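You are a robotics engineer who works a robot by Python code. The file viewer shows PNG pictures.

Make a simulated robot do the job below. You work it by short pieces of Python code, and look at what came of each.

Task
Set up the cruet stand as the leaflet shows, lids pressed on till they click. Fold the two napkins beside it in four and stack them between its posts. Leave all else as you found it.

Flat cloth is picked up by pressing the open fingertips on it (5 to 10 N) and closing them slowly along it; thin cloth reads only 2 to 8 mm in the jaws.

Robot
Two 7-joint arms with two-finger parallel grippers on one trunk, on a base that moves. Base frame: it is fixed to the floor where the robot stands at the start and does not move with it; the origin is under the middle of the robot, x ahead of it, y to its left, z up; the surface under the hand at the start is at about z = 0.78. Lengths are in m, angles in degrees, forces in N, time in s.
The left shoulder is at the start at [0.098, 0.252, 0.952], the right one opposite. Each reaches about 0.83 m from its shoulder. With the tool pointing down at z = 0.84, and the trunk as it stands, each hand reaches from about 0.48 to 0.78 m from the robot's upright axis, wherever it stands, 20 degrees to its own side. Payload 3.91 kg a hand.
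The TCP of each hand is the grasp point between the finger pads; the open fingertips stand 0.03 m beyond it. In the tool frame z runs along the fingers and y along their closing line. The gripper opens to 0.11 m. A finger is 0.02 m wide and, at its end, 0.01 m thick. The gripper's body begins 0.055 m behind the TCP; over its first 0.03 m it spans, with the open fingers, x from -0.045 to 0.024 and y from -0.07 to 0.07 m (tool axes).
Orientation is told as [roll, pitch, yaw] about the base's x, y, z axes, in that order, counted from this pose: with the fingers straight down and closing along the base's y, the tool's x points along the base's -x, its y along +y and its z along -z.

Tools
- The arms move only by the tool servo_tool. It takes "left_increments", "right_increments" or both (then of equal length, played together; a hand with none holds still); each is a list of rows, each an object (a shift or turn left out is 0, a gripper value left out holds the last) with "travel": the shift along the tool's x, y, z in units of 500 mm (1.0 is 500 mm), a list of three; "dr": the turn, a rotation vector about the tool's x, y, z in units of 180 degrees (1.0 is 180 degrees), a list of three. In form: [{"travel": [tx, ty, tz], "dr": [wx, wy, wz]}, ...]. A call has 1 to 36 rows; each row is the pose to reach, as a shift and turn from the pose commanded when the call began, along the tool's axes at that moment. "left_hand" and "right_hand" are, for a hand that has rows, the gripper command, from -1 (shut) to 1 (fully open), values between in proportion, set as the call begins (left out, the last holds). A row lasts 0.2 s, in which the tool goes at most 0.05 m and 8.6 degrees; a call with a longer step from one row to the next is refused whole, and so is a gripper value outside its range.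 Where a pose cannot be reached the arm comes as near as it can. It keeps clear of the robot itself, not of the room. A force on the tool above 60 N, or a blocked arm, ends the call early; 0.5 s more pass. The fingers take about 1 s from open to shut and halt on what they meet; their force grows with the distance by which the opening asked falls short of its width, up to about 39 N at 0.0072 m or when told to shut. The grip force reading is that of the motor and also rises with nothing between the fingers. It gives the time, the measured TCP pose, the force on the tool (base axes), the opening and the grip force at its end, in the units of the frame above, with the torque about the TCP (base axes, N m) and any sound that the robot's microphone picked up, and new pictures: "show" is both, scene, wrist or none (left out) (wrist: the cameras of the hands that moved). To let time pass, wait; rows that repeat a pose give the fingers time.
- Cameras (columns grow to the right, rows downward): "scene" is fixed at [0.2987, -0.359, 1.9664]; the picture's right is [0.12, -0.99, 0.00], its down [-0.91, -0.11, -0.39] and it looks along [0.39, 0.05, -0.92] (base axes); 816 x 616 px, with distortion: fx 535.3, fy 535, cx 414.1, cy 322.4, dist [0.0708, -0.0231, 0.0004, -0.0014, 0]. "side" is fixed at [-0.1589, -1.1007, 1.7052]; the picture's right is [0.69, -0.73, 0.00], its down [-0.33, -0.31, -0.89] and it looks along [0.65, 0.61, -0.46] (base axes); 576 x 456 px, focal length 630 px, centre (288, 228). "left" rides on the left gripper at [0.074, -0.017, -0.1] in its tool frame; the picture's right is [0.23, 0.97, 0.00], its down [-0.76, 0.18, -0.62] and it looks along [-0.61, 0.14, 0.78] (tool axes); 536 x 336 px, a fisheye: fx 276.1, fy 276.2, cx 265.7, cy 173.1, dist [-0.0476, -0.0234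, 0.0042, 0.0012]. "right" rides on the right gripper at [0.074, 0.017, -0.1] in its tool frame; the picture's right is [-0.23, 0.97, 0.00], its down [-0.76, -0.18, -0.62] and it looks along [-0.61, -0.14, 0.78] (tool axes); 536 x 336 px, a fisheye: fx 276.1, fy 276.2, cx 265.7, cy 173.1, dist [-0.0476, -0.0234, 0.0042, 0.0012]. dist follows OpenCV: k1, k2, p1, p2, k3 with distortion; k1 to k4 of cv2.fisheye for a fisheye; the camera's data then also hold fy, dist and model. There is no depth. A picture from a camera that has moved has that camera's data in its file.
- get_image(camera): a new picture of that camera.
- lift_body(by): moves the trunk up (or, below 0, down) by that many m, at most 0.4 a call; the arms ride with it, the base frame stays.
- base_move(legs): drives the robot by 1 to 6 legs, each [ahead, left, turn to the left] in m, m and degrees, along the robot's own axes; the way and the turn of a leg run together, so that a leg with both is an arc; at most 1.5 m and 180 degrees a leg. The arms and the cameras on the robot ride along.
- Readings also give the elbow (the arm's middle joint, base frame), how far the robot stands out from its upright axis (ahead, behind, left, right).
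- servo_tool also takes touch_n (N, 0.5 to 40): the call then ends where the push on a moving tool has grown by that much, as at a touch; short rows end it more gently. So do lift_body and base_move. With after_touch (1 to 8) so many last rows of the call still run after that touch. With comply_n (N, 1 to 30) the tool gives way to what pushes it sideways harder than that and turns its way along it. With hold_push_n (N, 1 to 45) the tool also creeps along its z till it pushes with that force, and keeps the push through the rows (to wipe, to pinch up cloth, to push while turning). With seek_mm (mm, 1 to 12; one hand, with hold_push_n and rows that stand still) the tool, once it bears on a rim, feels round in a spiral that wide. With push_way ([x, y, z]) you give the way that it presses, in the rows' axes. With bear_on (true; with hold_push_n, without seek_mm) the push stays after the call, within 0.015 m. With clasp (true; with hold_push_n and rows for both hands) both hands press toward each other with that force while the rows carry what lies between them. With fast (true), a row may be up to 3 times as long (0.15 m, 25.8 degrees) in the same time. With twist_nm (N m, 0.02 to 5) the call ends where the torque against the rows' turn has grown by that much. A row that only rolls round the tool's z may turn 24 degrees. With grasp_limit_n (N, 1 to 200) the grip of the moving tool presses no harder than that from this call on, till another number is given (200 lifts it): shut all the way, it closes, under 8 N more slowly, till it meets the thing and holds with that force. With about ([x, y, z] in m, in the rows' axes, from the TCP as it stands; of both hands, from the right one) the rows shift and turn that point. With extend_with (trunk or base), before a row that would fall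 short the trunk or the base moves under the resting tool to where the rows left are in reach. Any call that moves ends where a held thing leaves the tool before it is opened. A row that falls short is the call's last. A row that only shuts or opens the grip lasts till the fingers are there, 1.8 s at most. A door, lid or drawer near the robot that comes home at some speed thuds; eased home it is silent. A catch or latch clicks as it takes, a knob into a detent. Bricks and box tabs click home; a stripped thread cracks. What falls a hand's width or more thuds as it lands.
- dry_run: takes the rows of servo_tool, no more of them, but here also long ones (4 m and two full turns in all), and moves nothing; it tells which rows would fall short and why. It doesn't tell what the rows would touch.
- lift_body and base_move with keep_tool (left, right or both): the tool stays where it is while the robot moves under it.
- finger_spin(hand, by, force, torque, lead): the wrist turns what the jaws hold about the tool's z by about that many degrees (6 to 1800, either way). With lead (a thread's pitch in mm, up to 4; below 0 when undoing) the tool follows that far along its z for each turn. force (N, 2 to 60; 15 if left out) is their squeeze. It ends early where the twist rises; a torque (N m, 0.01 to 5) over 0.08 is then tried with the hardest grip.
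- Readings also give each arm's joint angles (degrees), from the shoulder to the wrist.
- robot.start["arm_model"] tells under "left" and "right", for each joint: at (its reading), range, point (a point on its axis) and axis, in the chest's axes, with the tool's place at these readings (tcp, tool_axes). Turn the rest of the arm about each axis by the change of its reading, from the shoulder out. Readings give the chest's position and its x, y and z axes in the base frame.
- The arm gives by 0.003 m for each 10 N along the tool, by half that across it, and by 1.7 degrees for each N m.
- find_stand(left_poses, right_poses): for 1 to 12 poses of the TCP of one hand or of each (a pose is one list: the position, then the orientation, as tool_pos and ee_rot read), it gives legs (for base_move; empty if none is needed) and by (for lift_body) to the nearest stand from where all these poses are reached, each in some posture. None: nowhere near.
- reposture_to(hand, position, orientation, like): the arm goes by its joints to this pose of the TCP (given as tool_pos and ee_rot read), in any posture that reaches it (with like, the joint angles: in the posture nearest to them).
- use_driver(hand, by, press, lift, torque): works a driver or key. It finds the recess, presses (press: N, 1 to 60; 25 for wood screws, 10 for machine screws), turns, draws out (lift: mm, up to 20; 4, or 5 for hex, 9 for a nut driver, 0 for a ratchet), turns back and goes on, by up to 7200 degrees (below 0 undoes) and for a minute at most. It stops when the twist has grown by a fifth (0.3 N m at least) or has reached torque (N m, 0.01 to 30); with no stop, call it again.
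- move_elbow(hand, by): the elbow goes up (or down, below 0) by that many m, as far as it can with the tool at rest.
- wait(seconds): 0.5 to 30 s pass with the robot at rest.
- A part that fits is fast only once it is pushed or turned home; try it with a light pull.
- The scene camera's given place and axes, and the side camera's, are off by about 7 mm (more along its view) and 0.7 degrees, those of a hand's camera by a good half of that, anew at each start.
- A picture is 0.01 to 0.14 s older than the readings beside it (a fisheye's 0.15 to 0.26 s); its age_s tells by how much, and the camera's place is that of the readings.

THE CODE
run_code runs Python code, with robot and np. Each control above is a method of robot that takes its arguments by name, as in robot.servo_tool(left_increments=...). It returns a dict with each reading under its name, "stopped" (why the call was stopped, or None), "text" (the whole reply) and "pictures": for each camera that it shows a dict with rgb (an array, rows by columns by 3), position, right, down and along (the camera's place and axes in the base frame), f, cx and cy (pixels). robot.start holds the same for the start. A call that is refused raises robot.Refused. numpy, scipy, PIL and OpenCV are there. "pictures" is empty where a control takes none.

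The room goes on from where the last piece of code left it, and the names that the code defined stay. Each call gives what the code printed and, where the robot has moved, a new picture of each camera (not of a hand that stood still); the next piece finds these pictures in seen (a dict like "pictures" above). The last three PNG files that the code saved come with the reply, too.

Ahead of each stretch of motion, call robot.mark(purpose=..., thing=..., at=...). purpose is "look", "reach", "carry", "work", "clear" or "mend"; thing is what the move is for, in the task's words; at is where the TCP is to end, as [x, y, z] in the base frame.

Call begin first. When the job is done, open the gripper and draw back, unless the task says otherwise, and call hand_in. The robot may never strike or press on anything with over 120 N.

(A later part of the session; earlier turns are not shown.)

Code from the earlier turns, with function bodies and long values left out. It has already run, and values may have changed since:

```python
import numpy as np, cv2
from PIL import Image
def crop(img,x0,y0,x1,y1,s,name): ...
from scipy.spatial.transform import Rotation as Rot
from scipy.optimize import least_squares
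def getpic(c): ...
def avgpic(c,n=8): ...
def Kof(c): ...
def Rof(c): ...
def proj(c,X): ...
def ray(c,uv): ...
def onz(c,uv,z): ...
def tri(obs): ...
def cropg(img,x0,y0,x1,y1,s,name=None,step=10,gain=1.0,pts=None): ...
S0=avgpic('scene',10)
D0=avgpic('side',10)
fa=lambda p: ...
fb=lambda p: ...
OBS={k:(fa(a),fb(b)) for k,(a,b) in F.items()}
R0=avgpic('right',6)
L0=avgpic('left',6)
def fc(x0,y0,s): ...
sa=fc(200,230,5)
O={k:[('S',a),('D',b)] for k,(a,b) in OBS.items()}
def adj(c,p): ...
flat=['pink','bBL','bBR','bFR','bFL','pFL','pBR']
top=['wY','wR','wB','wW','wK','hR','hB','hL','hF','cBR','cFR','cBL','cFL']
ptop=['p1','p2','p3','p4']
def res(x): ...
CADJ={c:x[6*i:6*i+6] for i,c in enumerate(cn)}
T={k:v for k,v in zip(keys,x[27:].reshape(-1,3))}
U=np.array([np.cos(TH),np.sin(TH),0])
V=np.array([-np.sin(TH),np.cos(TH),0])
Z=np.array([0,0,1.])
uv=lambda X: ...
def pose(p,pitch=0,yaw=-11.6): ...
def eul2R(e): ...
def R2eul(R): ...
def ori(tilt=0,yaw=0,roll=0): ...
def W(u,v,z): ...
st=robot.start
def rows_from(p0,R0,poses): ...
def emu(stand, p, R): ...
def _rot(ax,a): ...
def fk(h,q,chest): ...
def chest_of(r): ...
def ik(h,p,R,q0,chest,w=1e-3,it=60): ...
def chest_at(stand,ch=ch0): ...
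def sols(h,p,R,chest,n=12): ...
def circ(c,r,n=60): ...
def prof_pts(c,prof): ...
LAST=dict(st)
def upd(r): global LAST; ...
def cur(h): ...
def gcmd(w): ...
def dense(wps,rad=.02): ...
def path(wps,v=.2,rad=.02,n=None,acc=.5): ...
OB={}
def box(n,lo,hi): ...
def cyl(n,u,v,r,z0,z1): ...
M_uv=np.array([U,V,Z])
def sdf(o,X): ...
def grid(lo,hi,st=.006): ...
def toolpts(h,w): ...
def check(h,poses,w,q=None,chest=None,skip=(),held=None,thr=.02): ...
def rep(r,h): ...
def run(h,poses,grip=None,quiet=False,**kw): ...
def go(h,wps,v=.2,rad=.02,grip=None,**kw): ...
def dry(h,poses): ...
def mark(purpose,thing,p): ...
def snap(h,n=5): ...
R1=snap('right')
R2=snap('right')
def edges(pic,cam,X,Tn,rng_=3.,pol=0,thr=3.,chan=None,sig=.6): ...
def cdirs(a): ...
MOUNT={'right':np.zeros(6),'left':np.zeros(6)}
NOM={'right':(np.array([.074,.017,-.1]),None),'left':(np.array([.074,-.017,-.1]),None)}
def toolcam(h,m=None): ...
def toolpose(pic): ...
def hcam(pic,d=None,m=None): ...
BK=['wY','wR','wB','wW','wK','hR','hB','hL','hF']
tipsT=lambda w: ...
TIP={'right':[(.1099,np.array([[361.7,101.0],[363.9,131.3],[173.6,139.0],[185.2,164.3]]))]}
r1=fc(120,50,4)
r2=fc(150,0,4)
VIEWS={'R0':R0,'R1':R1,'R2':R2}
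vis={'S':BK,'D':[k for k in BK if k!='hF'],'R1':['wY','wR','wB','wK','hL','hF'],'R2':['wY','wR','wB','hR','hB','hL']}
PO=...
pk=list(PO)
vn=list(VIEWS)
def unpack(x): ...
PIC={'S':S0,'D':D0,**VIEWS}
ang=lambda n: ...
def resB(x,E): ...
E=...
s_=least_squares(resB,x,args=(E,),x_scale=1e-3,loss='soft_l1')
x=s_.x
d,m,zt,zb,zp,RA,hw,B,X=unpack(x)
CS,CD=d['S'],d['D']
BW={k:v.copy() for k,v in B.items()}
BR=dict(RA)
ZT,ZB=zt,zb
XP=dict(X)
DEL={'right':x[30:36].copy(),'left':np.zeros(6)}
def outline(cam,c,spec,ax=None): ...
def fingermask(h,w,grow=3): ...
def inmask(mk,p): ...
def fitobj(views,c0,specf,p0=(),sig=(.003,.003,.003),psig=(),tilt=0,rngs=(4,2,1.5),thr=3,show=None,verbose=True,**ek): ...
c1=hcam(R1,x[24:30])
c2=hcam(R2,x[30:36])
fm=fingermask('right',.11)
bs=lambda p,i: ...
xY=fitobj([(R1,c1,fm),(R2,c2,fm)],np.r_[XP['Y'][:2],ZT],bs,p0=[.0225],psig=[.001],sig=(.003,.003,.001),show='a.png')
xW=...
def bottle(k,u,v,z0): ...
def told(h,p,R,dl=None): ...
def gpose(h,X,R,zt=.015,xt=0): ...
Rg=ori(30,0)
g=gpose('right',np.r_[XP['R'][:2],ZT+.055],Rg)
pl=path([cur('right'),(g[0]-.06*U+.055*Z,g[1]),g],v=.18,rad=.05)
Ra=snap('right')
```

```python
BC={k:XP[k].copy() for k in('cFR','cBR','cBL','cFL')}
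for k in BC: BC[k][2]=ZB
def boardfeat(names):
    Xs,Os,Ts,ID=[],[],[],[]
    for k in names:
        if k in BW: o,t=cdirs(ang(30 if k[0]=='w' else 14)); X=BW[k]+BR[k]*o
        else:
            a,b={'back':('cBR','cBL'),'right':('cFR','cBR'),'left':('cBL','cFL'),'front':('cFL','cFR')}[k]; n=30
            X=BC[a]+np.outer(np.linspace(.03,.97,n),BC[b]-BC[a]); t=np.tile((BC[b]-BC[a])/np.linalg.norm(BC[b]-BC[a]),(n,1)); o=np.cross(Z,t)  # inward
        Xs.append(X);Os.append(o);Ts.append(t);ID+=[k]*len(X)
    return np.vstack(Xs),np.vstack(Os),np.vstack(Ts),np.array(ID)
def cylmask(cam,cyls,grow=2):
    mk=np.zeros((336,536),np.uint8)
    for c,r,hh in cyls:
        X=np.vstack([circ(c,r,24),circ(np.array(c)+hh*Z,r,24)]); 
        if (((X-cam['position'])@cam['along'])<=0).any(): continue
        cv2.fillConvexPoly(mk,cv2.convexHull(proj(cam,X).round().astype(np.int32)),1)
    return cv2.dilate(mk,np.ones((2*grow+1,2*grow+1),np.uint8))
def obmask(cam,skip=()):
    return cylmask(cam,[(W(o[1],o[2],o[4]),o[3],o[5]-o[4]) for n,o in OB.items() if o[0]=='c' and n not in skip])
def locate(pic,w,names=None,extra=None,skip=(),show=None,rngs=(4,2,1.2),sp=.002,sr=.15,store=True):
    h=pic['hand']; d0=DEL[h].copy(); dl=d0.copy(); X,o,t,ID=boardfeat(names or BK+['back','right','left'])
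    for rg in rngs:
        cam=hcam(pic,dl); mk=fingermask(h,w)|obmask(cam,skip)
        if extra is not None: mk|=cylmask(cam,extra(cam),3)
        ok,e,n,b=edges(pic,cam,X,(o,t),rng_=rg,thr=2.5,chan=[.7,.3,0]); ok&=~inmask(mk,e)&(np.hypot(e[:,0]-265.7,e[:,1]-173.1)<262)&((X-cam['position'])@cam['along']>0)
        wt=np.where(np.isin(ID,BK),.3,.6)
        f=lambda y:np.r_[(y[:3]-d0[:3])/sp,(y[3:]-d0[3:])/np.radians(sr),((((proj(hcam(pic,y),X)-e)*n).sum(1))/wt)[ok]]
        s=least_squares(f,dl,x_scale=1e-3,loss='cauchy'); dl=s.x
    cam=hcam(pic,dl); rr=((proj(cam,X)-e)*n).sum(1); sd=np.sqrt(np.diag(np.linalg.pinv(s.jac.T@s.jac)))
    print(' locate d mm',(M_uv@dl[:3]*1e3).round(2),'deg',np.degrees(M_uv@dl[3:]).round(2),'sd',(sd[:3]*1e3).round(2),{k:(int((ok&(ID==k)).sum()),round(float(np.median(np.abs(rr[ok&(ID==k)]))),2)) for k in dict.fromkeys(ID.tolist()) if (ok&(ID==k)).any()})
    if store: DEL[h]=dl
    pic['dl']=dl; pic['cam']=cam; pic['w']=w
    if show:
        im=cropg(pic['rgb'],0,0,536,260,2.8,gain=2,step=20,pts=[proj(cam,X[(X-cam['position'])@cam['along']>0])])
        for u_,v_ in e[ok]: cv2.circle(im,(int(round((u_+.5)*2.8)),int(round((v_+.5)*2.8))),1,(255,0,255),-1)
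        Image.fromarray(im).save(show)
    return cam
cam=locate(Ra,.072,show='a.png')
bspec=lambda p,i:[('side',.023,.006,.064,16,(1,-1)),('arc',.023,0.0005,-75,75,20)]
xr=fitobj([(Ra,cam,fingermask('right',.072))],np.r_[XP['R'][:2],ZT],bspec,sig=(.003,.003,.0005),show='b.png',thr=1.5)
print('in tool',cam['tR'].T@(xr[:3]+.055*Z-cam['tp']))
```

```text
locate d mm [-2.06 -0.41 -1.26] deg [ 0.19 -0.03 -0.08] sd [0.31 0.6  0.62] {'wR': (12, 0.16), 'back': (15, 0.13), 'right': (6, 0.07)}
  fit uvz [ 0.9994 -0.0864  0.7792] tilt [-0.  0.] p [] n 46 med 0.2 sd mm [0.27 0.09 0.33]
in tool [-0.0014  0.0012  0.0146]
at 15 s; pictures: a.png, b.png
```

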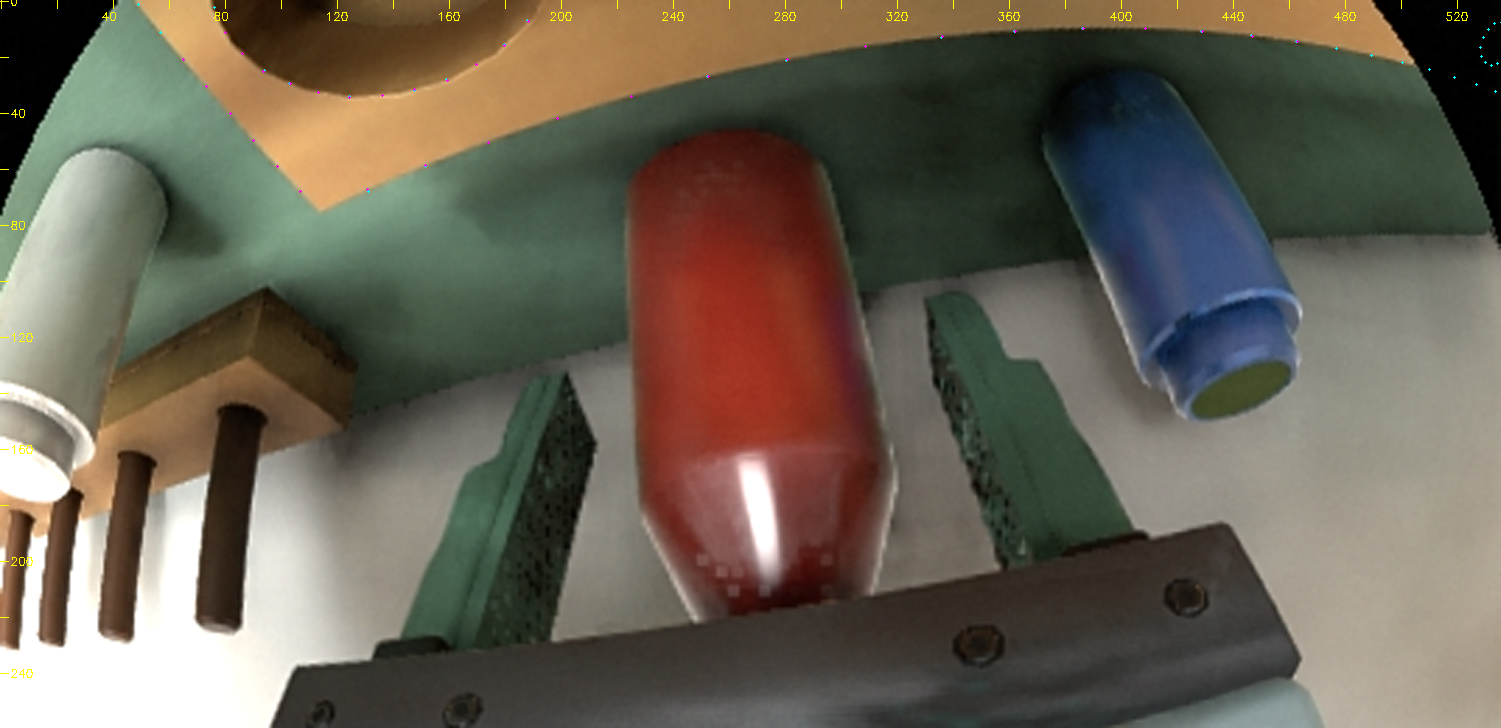

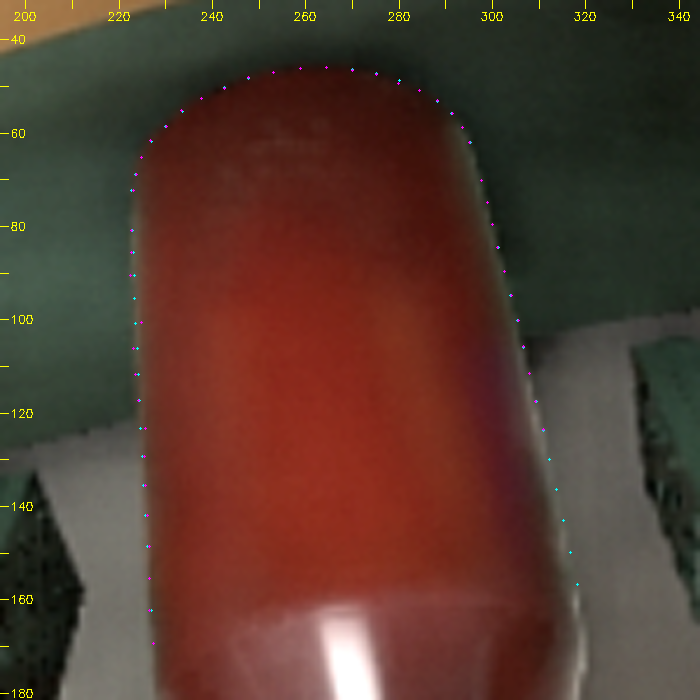

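```python
def grip(h,w=None,**kw):
    r=upd(robot.servo_tool(**{h+'_increments':[{'travel':[0,0,0]}],h+'_hand':-1 if w is None else gcmd(w)},**kw)); rep(r,h); return r
def true_pose(h):
    p,R=cur(h); return p+DEL[h][:3],Rot.from_rotvec(DEL[h][3:]).as_matrix()@R
def heldpts(ot,axt,r,hh):
    a=np.cross(axt,[0,1,0]); a/=np.linalg.norm(a); b=np.cross(axt,a)
    return np.array([ot+axt*z+r*(np.cos(t)*a+np.sin(t)*b) for z in np.linspace(0,hh,6) for t in ang(16)])
def place_pose(h,ot,Xb,R): return told(h,np.array(Xb)-R@ot,R)   # ot: held thing's bottom centre in the tool frame
r=grip('right',grasp_limit_n=25)
Rb=snap('right'); cam=locate(Rb,r['right_width'])
xr=fitobj([(Rb,cam,fingermask('right',.046,1))],xr[:3],bspec,sig=(.003,.003,.0003),tilt=.01,show='b.png',thr=1.5)
ot=cam['tR'].T@(xr[:3]-cam['tp']); axt=cam['tR'].T@Z; print('ot',ot)
p0,Rc=cur('right'); hov=place_pose('right',ot,BW['wR']+.012*Z,Rg)
pl=path([(p0,Rc),(p0+.046*Z,Rc),(hov[0]+.006*Z+.02*U,hov[1]),hov],v=.12,rad=.02)
check('right',pl,.046,skip=('R','Rn'),held=heldpts(ot,axt,.023,.07))
if .04<r['right_width']<.05:
    mark('carry','red bottle',place_pose('right',ot,BW['wR']-.02*Z,Rg)[0]); r=run('right',pl); Rc_=snap('right')
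```

```text
right t 16.4 stop None uvz [ 0.993  -0.0871  0.8471] rpy [  0.  -30.2   0.3] F [-0.7  0.5 -0.2] Tq [-0.02 -0.13 -0.01] w 0.0449 g 23.1 q [131.3, 30.6, -85.2, 61.8, 68.8, -74.7, 43.9] el [ 0.653 -0.272  0.975]
    {'left_mean force': [0.03, -0.13, -0.34], 'right_mean force': [-0.76, 0.26, -0.3], "right joints allow a turn about the tool's z of": [130.0, -210.0], 'stops so far': 1}
 locate d mm [-1.99 -0.26 -1.23] deg [ 0.17 -0.07 -0.03] sd [0.3  0.56 0.58] {'wR': (11, 0.15), 'back': (15, 0.12), 'right': (6, 0.08)}
  fit uvz [ 0.9992 -0.0872  0.7796] tilt [ 0.3 -0.5] p [] n 37 med 0.19 sd mm [0.44 0.16 0.47]
ot [ 0.0264 -0.0002  0.0613]
 check n=8 ikerr 0.0001 q [135.  46. -84.  92.  70. -85.  57.] | held-table 0.009@0, held-board 0.013@7
right t 18.5 stop None uvz [ 0.8961 -0.1118  0.8891] rpy [ -0.3 -29.7   0. ] F [-0.5 -0.2 -1.7] Tq [ 0.02 -0.05  0.01] w 0.0449 g 22.4 q [137.4, 45.4, -86.1, 91.7, 71.5, -84.5, 57.6] el [ 0.619 -0.353  0.996]
    {"right joints allow a turn about the tool's z of": [120.0, -230.0], 'stops so far': 1}
at 18 s; pictures: scene, right, side, b.png
```

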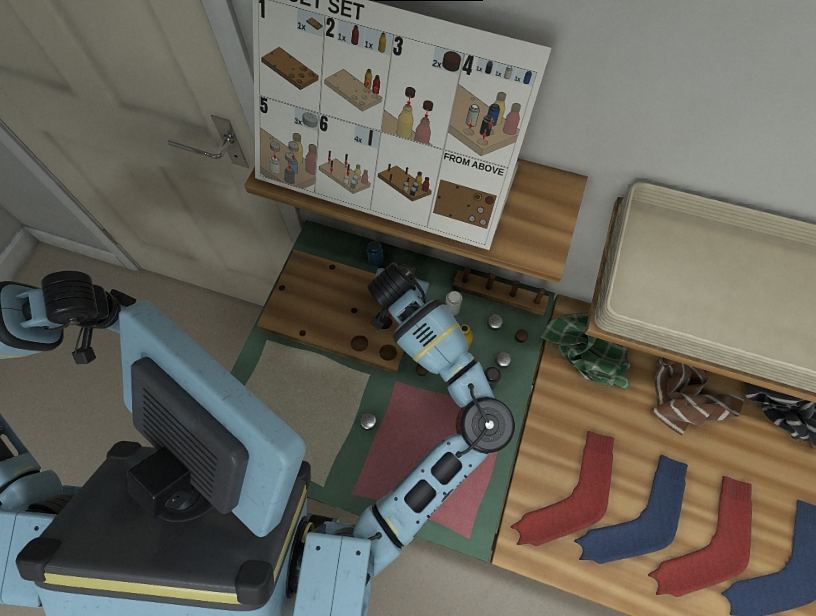

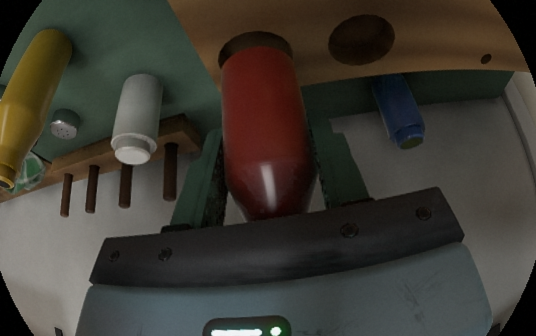

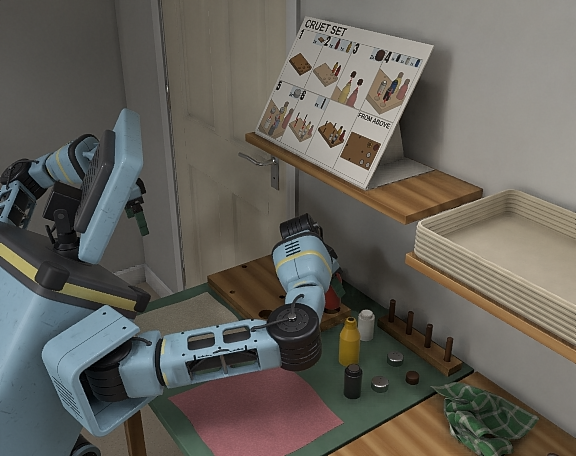

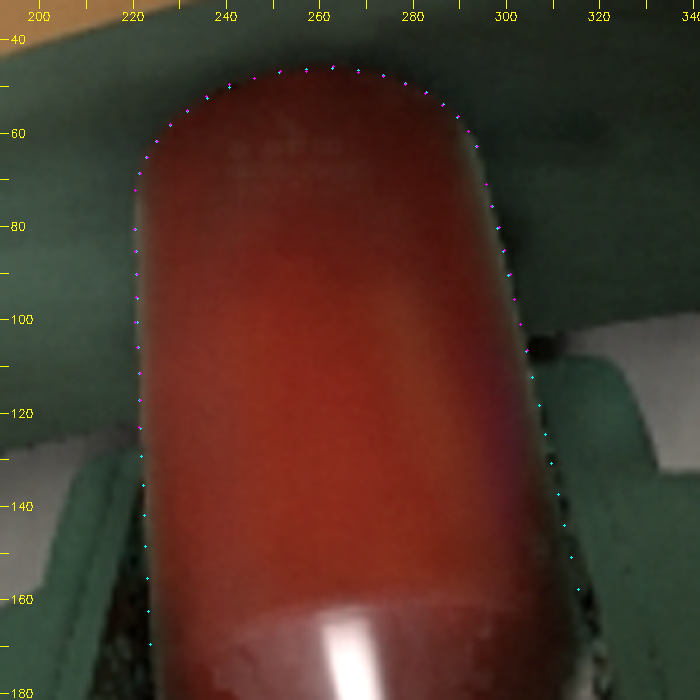

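```python
def snap(h,n=5):
    getpic(h); p=avgpic(h,n); p['hand']=h; p['tp'],p['tR']=toolpose(p)
    old=cur(h); dd=np.linalg.norm(p['tp']-old[0]); da=np.degrees(Rot.from_matrix(p['tR']@old[1].T).magnitude())
    if dd>.0004 or da>.15: print(' settled by mm',(M_uv@(p['tp']-old[0])*1e3).round(1),'deg',round(da,2))
    LAST[h+'_tool_pos']=list(p['tp']); LAST[h+'_ee_rot']=list(R2eul(p['tR'])); return p
print(NOM['right'][0])
Rc_=snap('right')
heldc=lambda r,hh:(lambda cam:[(cam['tp']+cam['tR']@ot,r,hh)])
cam=locate(Rc_,.046,skip=('R','Rn'),extra=heldc(.023,.1),show='a.png')
Xb=cam['tp']+cam['tR']@ot; print('pred',uv(Xb),'off',(uv(Xb)-uv(BW['wR']))*1e3,'axis',M_uv@cam['tR']@axt)
xr=fitobj([(Rc_,cam,fingermask('right',.046,1))],Xb,bspec,sig=(.002,.002,.0004),tilt=.01,show='b.png',thr=1.5); print((uv(xr[:3])-uv(BW['wR']))*1e3)
```

```text
[ 0.0741  0.0168 -0.0999]
 locate d mm [-0.66 -0.17 -1.47] deg [ 0.23  0.04 -0.13] sd [0.26 0.17 0.22] {'wY': (30, 0.13), 'wR': (14, 0.18), 'hB': (14, 0.13), 'back': (18, 0.39), 'right': (11, 0.23)}
pred [ 0.9027 -0.1123  0.8211] off [ 1.2863  0.4216 11.9998] axis [0.0108 0.0035 0.9999]
  fit uvz [ 0.9026 -0.1124  0.8211] tilt [-0.1  0. ] p [] n 32 med 0.16 sd mm [0.31 0.18 0.32]
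[ 1.1741  0.3151 12.0228]
at 18 s; pictures: a.png, b.png
```

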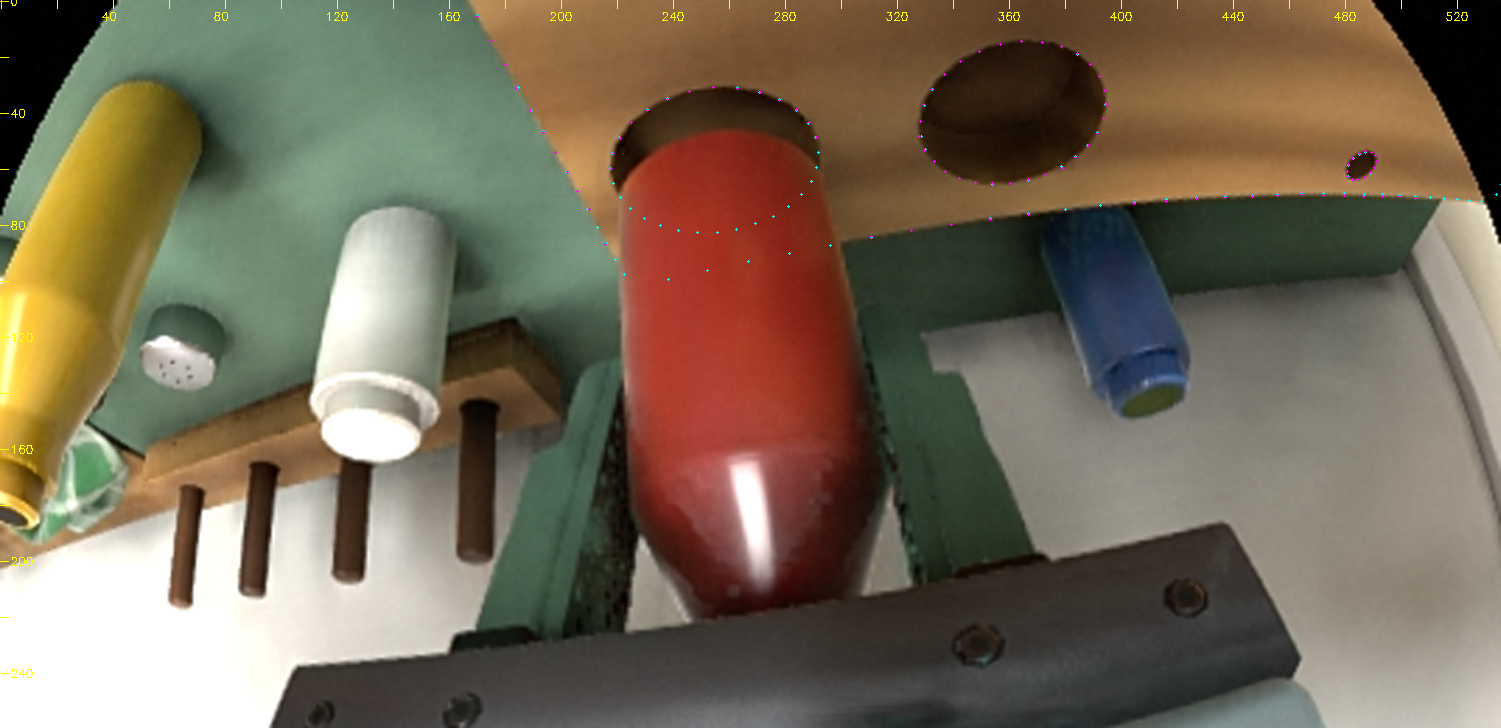

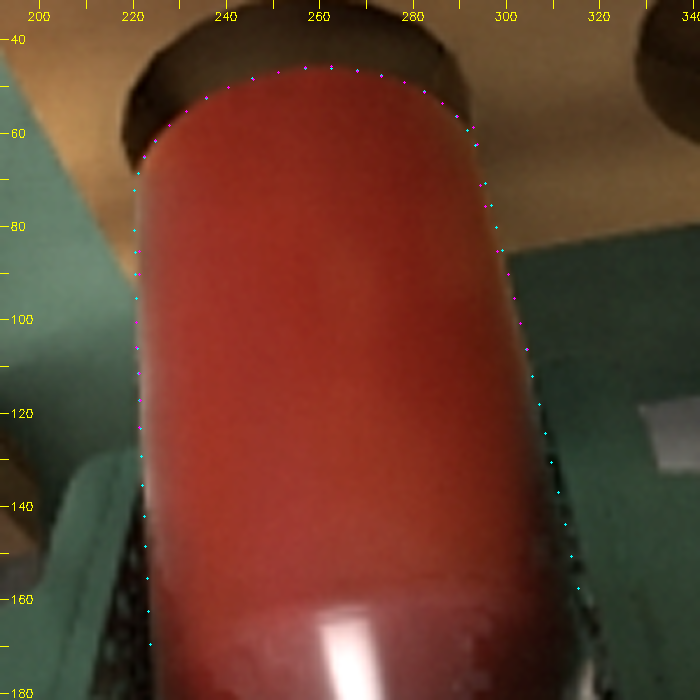

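```python
def lower(h,corr,depth,touch=5,step=.0045,first=.003,Rfix=None,**kw):
    p0,R0_=cur(h); R1_=R0_ if Rfix is None else Rfix; n=int(np.ceil((depth-first)/step))
    ps=[(p0+corr-first*Z,R1_)]+[(p0+corr-(first+(depth-first)*(i+1)/n)*Z,R1_) for i in range(n)]
    r=run(h,ps,touch_n=touch,**kw); print('   sank mm',round((p0[2]-cur(h)[0][2])*1e3,1)); return r
off=xr[:3]-BW['wR']
r=lower('right',-off*[1,1,0],off[2]+.023)
Rd=snap('right'); cam=locate(Rd,.046,skip=('R','Rn'),extra=heldc(.023,.1)); Xb=cam['tp']+cam['tR']@ot; print((uv(Xb)-uv(BW['wR']))*1e3)
```

```text
right t 21.1 stop stopped in row 9 (right hand): the force on the tool changed by as much as was asked; the commanded pose now lies on the row's line, as far along as the tool got uvz [ 0.8944 -0.1128  0.8581] rpy [ -0.1 -30.   -0.1] F [-1.2  0.3  0.1] Tq [ 0.01 -0.11  0.  ] w 0.0449 g 22.5 q [134.0, 46.5, -86.4, 93.9, 68.7, -81.9, 59.5] el [ 0.618 -0.358  0.981]
    {"right joints allow a turn about the tool's z of": [120.0, -230.0], 'stops so far': 1, 'stopped in row 9 (right hand)': "the force on the tool changed by as much as was asked; the commanded pose now lies on the row's line, as far along as the tool got"}
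   sank mm 30.9
 locate d mm [ 0.25 -0.28 -1.48] deg [ 0.19  0.05 -0.09] sd [0.26 0.1  0.18] {'wY': (30, 0.1), 'wR': (1, 0.86), 'wB': (1, 1.03), 'hB': (14, 0.1), 'back': (15, 0.44), 'right': (12, 0.3)}
[  1.1766  -0.2199 -18.8773]
at 21 s; pictures: scene, right, side
```

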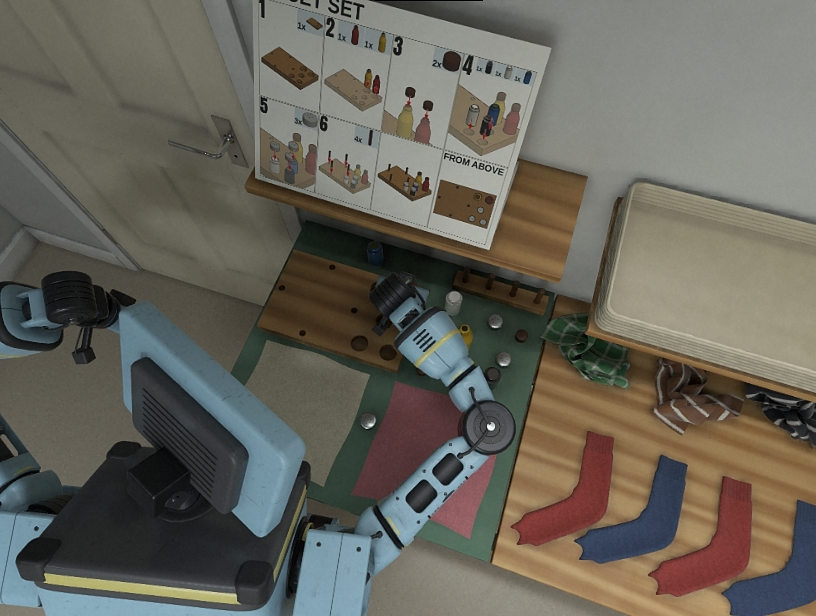

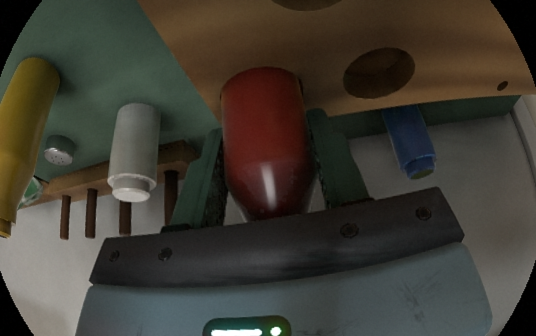

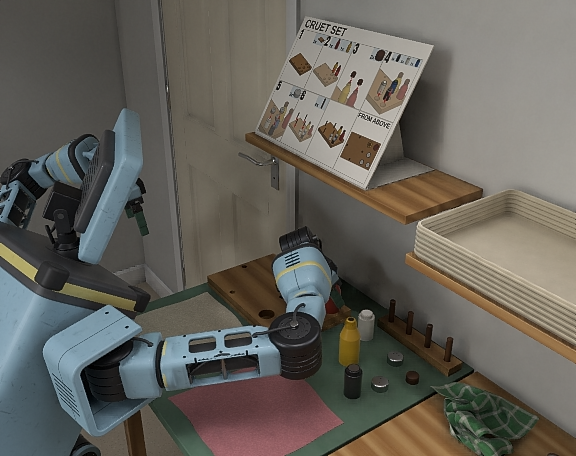

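```python
ZW=ZB-.0195
bottle('R',*uv(BW['wR'])[:2],ZW)
mark('clear','red bottle',cur('right')[0]); r=grip('right',.070)
p0,R0_=cur('right'); Rg=ori(30,0); g=gpose('right',np.r_[XP['Y'][:2],ZT+.055],Rg)
pl=path([(p0,R0_),(p0-.06*U+.05*Z,R0_),(g[0]-.075*U+.065*Z+.03*V,g[1]),(g[0]-.04*U+.035*Z,g[1]),g],v=.2,rad=.035); check('right',pl,.070)
gY=place_pose('right',ot,BW['wY']-.0195*Z,ori(30,-20)); check('right',[gY],.06); check('right',[place_pose('right',ot,BW['wY']-.0195*Z,ori(30,0))],.06);
```

```text
right t 21.6 stop None uvz [ 0.8945 -0.1126  0.8581] rpy [ -0.3 -29.5   0. ] F [-0.5  0.1  0.2] Tq [-0.02 -0.06 -0.01] w 0.07 g 0.1 q [134.0, 46.3, -86.4, 93.4, 69.1, -82.3, 59.1] el [ 0.619 -0.357  0.981]
    {'left_mean force': [0.17, 0.26, -0.16], 'right_mean force': [-0.78, 0.18, 0.03], "right joints allow a turn about the tool's z of": [120.0, -230.0], 'stops so far': 1}
 check n=10 ikerr 0.0000 q [133.  74. -86. 111.  72. -78.  49.] | body-Yn 0.010@9, fing-Y 0.012@8, fing-R 0.012@0, body-Rn 0.017@0, fing-Yn 0.020@8, fing-Rn 0.020@0
 check n=1 ikerr 0.0000 q [135.  30. -88.  84.  65. -93.  83.] | fing-R 0.005@0, fing-Rn 0.013@0, fing-board 0.017@0
 check n=1 ikerr 0.0000 q [134.  36. -87.  89.  67. -84.  65.] | fing-R 0.002@0, fing-Rn 0.007@0, body-Rn 0.009@0, fing-board 0.017@0
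at 22 s; pictures: scene, right, side
```

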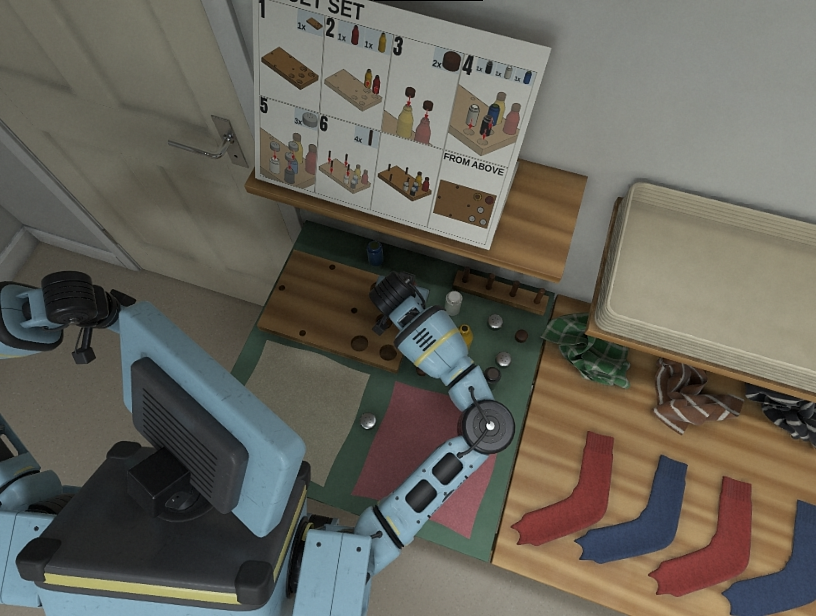

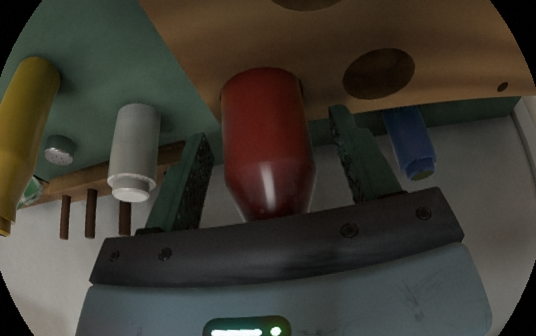

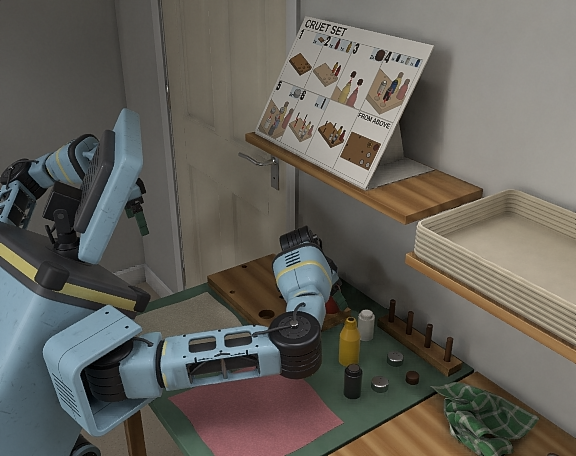

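```python
mark('reach','yellow bottle',g[0]); r=run('right',pl)
Ra=snap('right'); cam=locate(Ra,.07,show='a.png')
xr=fitobj([(Ra,cam,fingermask('right',.07))],np.r_[XP['Y'][:2],ZT],bspec,sig=(.002,.002,.0005),show='b.png',thr=1.5)
print('in tool',cam['tR'].T@(xr[:3]+.055*Z-cam['tp']))
```

```text
right t 24.1 stop None uvz [ 0.8263 -0.2639  0.8486] rpy [ -0.5 -30.3   0.3] F [-0.7  0.1 -0.2] Tq [-0.01 -0.11  0.  ] w 0.07 g 0.0 q [131.2, 73.9, -83.1, 111.3, 71.3, -79.0, 49.3] el [ 0.509 -0.472  0.963]
    {"right joints allow a turn about the tool's z of": [120.0, -220.0], 'stops so far': 1}
 locate d mm [ 0.3   0.63 -1.95] deg [-0.02 -0.06 -0.44] sd [1.01 0.54 0.95] {'wY': (21, 0.09), 'wR': (1, 0.59), 'wB': (14, 0.08), 'back': (8, 0.29), 'right': (16, 0.12)}
  fit uvz [ 0.836  -0.2624  0.7771] tilt [0. 0.] p [] n 51 med 0.18 sd mm [0.35 0.16 0.47]
in tool [-0.0009  0.0009  0.0171]
at 24 s; pictures: scene, right, side, a.png, b.png
```

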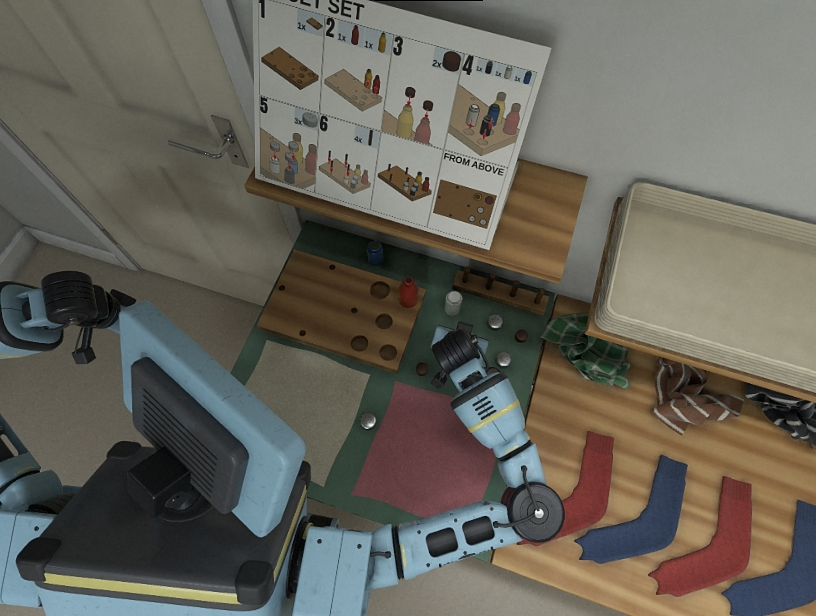

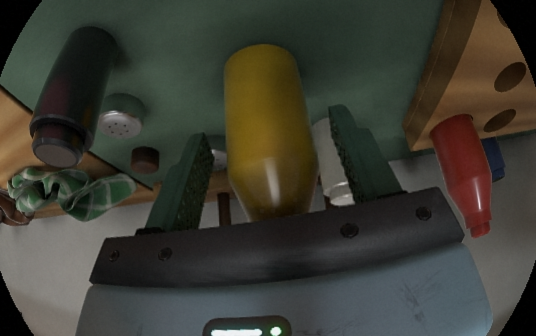

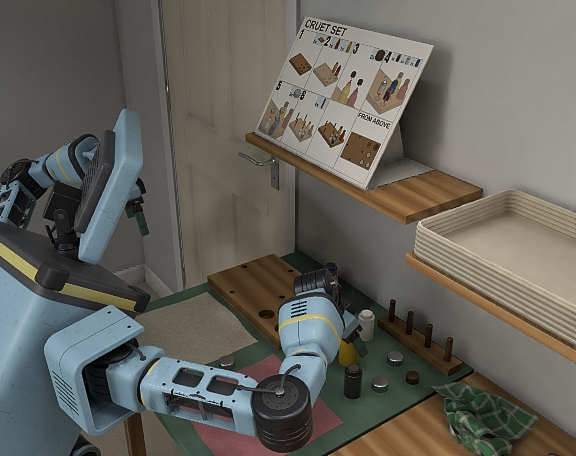

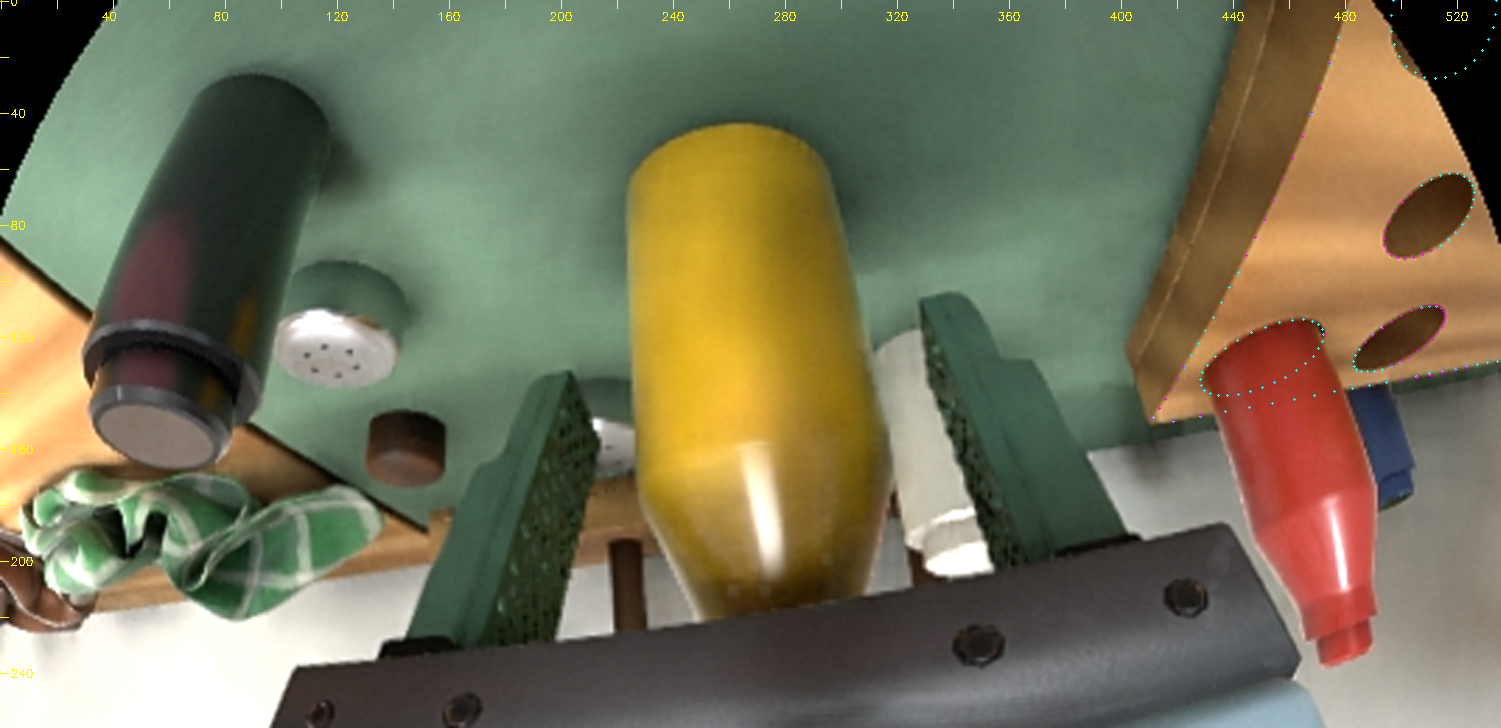

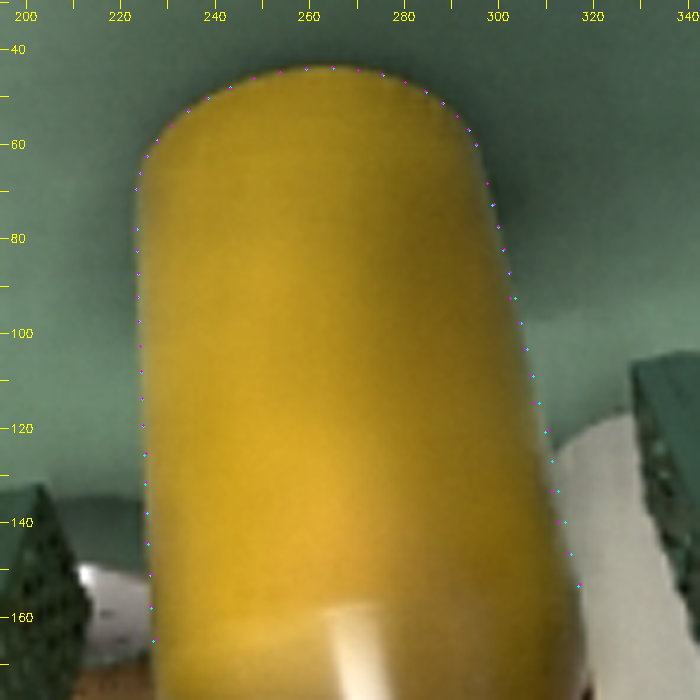

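```python
r=grip('right')
Rb=snap('right'); cam=locate(Rb,r['right_width'])
bspec2=lambda p,i:[('side',p[0],.006,.064,16,(1,-1)),('arc',.023,0.0005,-60,60,20)]
xr=fitobj([(Rb,cam,fingermask('right',.046,1))],np.r_[xr[:2],ZT],bspec2,p0=[.023],psig=[.0005],sig=(.003,.003,.0001),thr=1.5)
ot=cam['tR'].T@(xr[:3]-cam['tp']); axt=cam['tR'].T@Z; print('ot',ot)
Rp=ori(30,-20); p0,Rc=cur('right'); hov=place_pose('right',ot,BW['wY']+.010*Z,Rp)
w1=place_pose('right',ot,W(.825,-.18,ZB+.022),ori(30,-5)); w2=place_pose('right',ot,W(.825,-.05,ZB+.022),ori(30,-15))
pl=path([(p0,Rc),(p0+.05*Z,Rc),w1,w2,hov],v=.16,rad=.035)
check('right',pl,.046,skip=('Y','Yn'),held=heldpts(ot,axt,.023,.07))
```

```text
right t 25.4 stop None uvz [ 0.8268 -0.264   0.8484] rpy [ -0.4 -30.3   0.4] F [-0.7  1.   0.2] Tq [-0.01 -0.08 -0.02] w 0.0452 g 23.2 q [131.1, 74.0, -83.0, 111.2, 71.3, -78.8, 49.2] el [ 0.509 -0.472  0.963]
    {'left_mean force': [0.01, 0.03, -0.1], 'right_mean force': [-0.79, 0.43, 0.15], "right joints allow a turn about the tool's z of": [120.0, -220.0], 'stops so far': 1}
 locate d mm [ 0.03  0.81 -1.63] deg [ 0.01 -0.21 -0.46] sd [0.78 0.51 0.7 ] {'wY': (21, 0.11), 'wR': (1, 0.83), 'wB': (14, 0.12), 'back': (7, 0.32), 'right': (16, 0.1)}
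  fit uvz [ 0.8343 -0.2633  0.7791] tilt [-0. -0.] p [0.0226] n 37 med 0.15 sd mm [0.12 0.08 0.1 ]
ot [0.0276 0.0003 0.062 ]
 check n=12 ikerr 0.0000 q [136.  30. -85.  83.  66. -96.  80.] | fing-R 0.010@10, held-table 0.011@0, held-board 0.011@11, fing-Rn 0.018@10
at 25 s; pictures: scene, right, side
```

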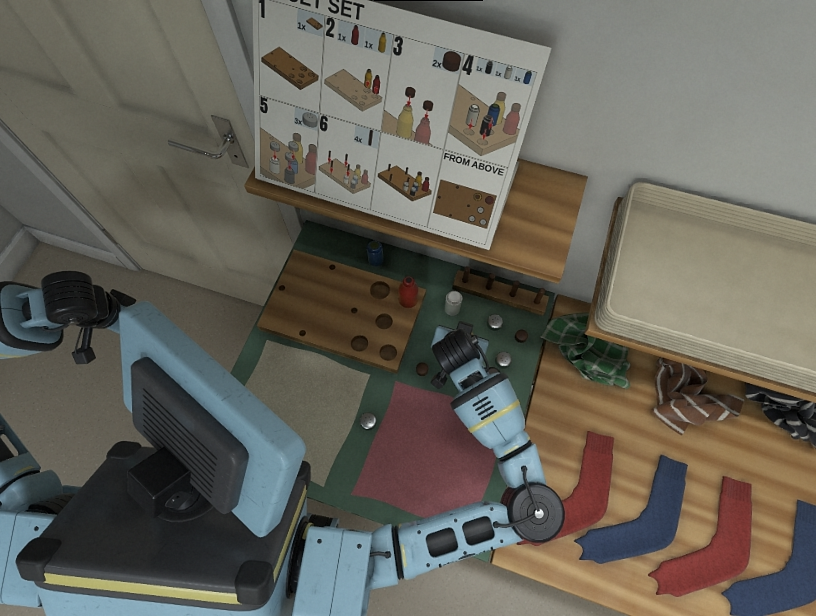

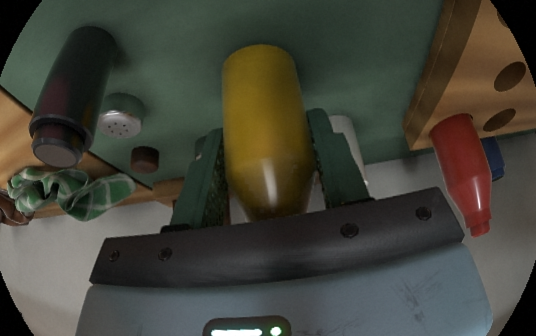

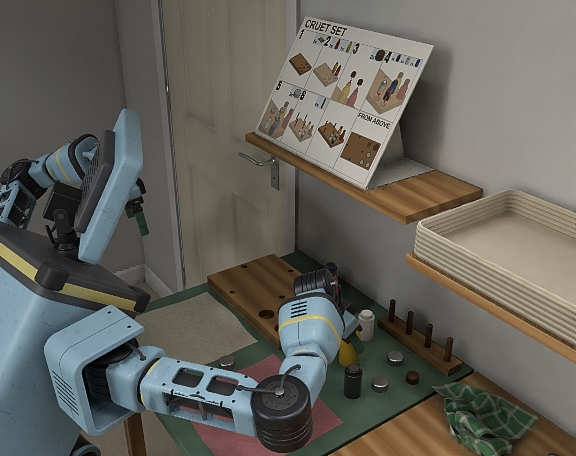

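```python
mark('carry','yellow bottle',place_pose('right',ot,BW['wY']-.0195*Z,Rp)[0]); r=run('right',pl)
del OB['Y'],OB['Yn']
Rc_=snap('right'); cam=locate(Rc_,.046,extra=heldc(.023,.1),show='a.png')
Xb=cam['tp']+cam['tR']@ot; print('off',(uv(Xb)-uv(BW['wY']))*1e3,'axis',M_uv@cam['tR']@axt)
xr=fitobj([(Rc_,cam,fingermask('right',.046,1))],Xb,bspec2,p0=[.0226],psig=[.0005],sig=(.002,.002,.0001),thr=1.5); print((uv(xr[:3])-uv(BW['wY']))*1e3)
```

```text
right t 28.3 stop None uvz [ 0.8951 -0.0397  0.8884] rpy [  0.1 -29.8 -19.5] F [-0.8 -0.3 -1.7] Tq [ 0.03 -0.09  0.03] w 0.0452 g 22.6 q [137.4, 30.2, -87.0, 83.1, 67.3, -94.5, 81.0] el [ 0.65  -0.271  1.004]
    {"right joints allow a turn about the tool's z of": [100.0, -250.0], 'stops so far': 1}
 locate d mm [-0.65  1.24 -1.15] deg [ 0.1   0.58 -0.17] sd [0.29 0.23 0.13] {'wY': (12, 0.4), 'wB': (25, 0.17), 'wK': (3, 0.63), 'hB': (14, 0.21), 'back': (13, 0.49), 'right': (16, 0.08)}
off [-1.574   0.2553 10.6991] axis [ 0.0191 -0.0121  0.9997]
  fit uvz [ 0.9005 -0.0407  0.8198] tilt [ 0. -0.] p [0.0227] n 37 med 0.1 sd mm [0.09 0.08 0.1 ]
[-1.4379  0.0199 10.6993]
at 28 s; pictures: scene, right, side, a.png
```

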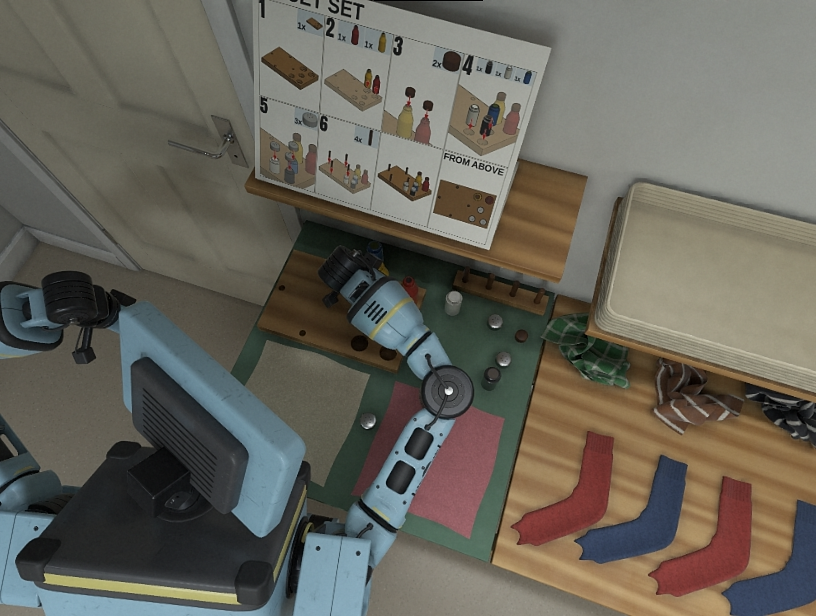

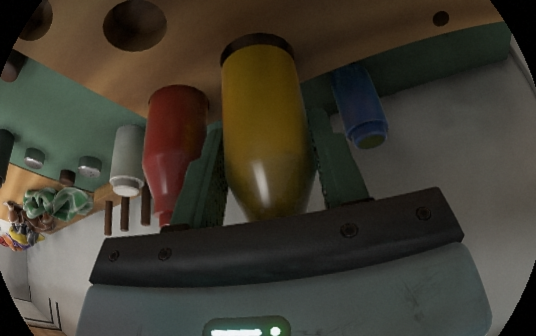

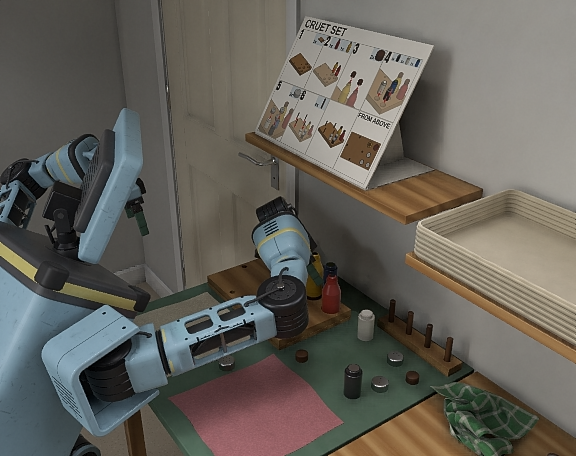

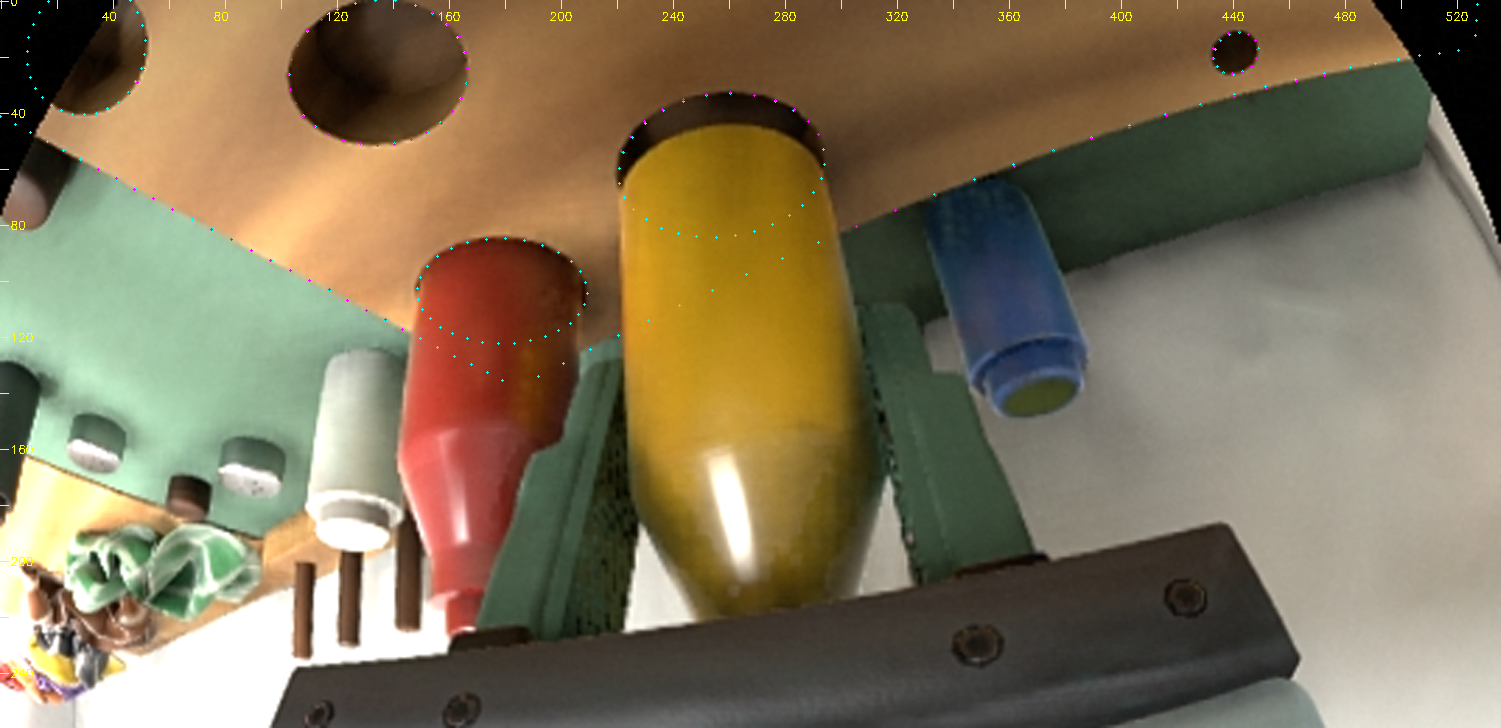

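```python
def align(h,cam,ot,axt,target,k=1.0):
    a=cam['tR']@axt; rv=np.cross(a,Z)*k; dR=Rot.from_rotvec(rv).as_matrix()
    Xb=cam['tp']+dR@cam['tR']@ot; off=Xb-target
    return -off*[1,1,0],off[2],dR@cur(h)[1]
corr,hz,Rf=align('right',cam,ot,axt,BW['wY'],.7); print(M_uv@corr,hz)
r=lower('right',corr,hz+.023,Rfix=Rf,first=.002)
Rd2=snap('right'); cam=locate(Rd2,.046,extra=heldc(.023,.1)); Xb=cam['tp']+cam['tR']@ot; print((uv(Xb)-uv(BW['wY']))*1e3,M_uv@cam['tR']@axt)
```

```text
[0.0007 0.0003 0.    ] 0.010802850016397025
right t 29.8 stop stopped in row 5 (right hand): the force on the tool changed by as much as was asked; the commanded pose now lies on the row's line, as far along as the tool got uvz [ 0.8957 -0.0392  0.8784] rpy [ -0.2 -30.6 -19.4] F [-1.5  0.1 -1. ] Tq [0.01 0.04 0.01] w 0.0452 g 22.9 q [136.4, 30.3, -87.4, 83.8, 65.8, -94.0, 81.7] el [ 0.651 -0.271  0.999]
    {"right joints allow a turn about the tool's z of": [110.0, -250.0], 'stops so far': 1, 'stopped in row 5 (right hand)': "the force on the tool changed by as much as was asked; the commanded pose now lies on the row's line, as far along as the tool got"}
   sank mm 10.1
 locate d mm [-0.84 -0.14 -1.72] deg [ 0.41  0.14 -0.12] sd [0.27 0.2  0.14] {'wR': (1, 0.86), 'wB': (30, 0.16), 'hB': (14, 0.33), 'back': (12, 0.42), 'right': (15, 0.28)}
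[-0.0145 -0.5767  0.3649] [ 0.0007 -0.0082  1.    ]
at 30 s; pictures: scene, right, side
```

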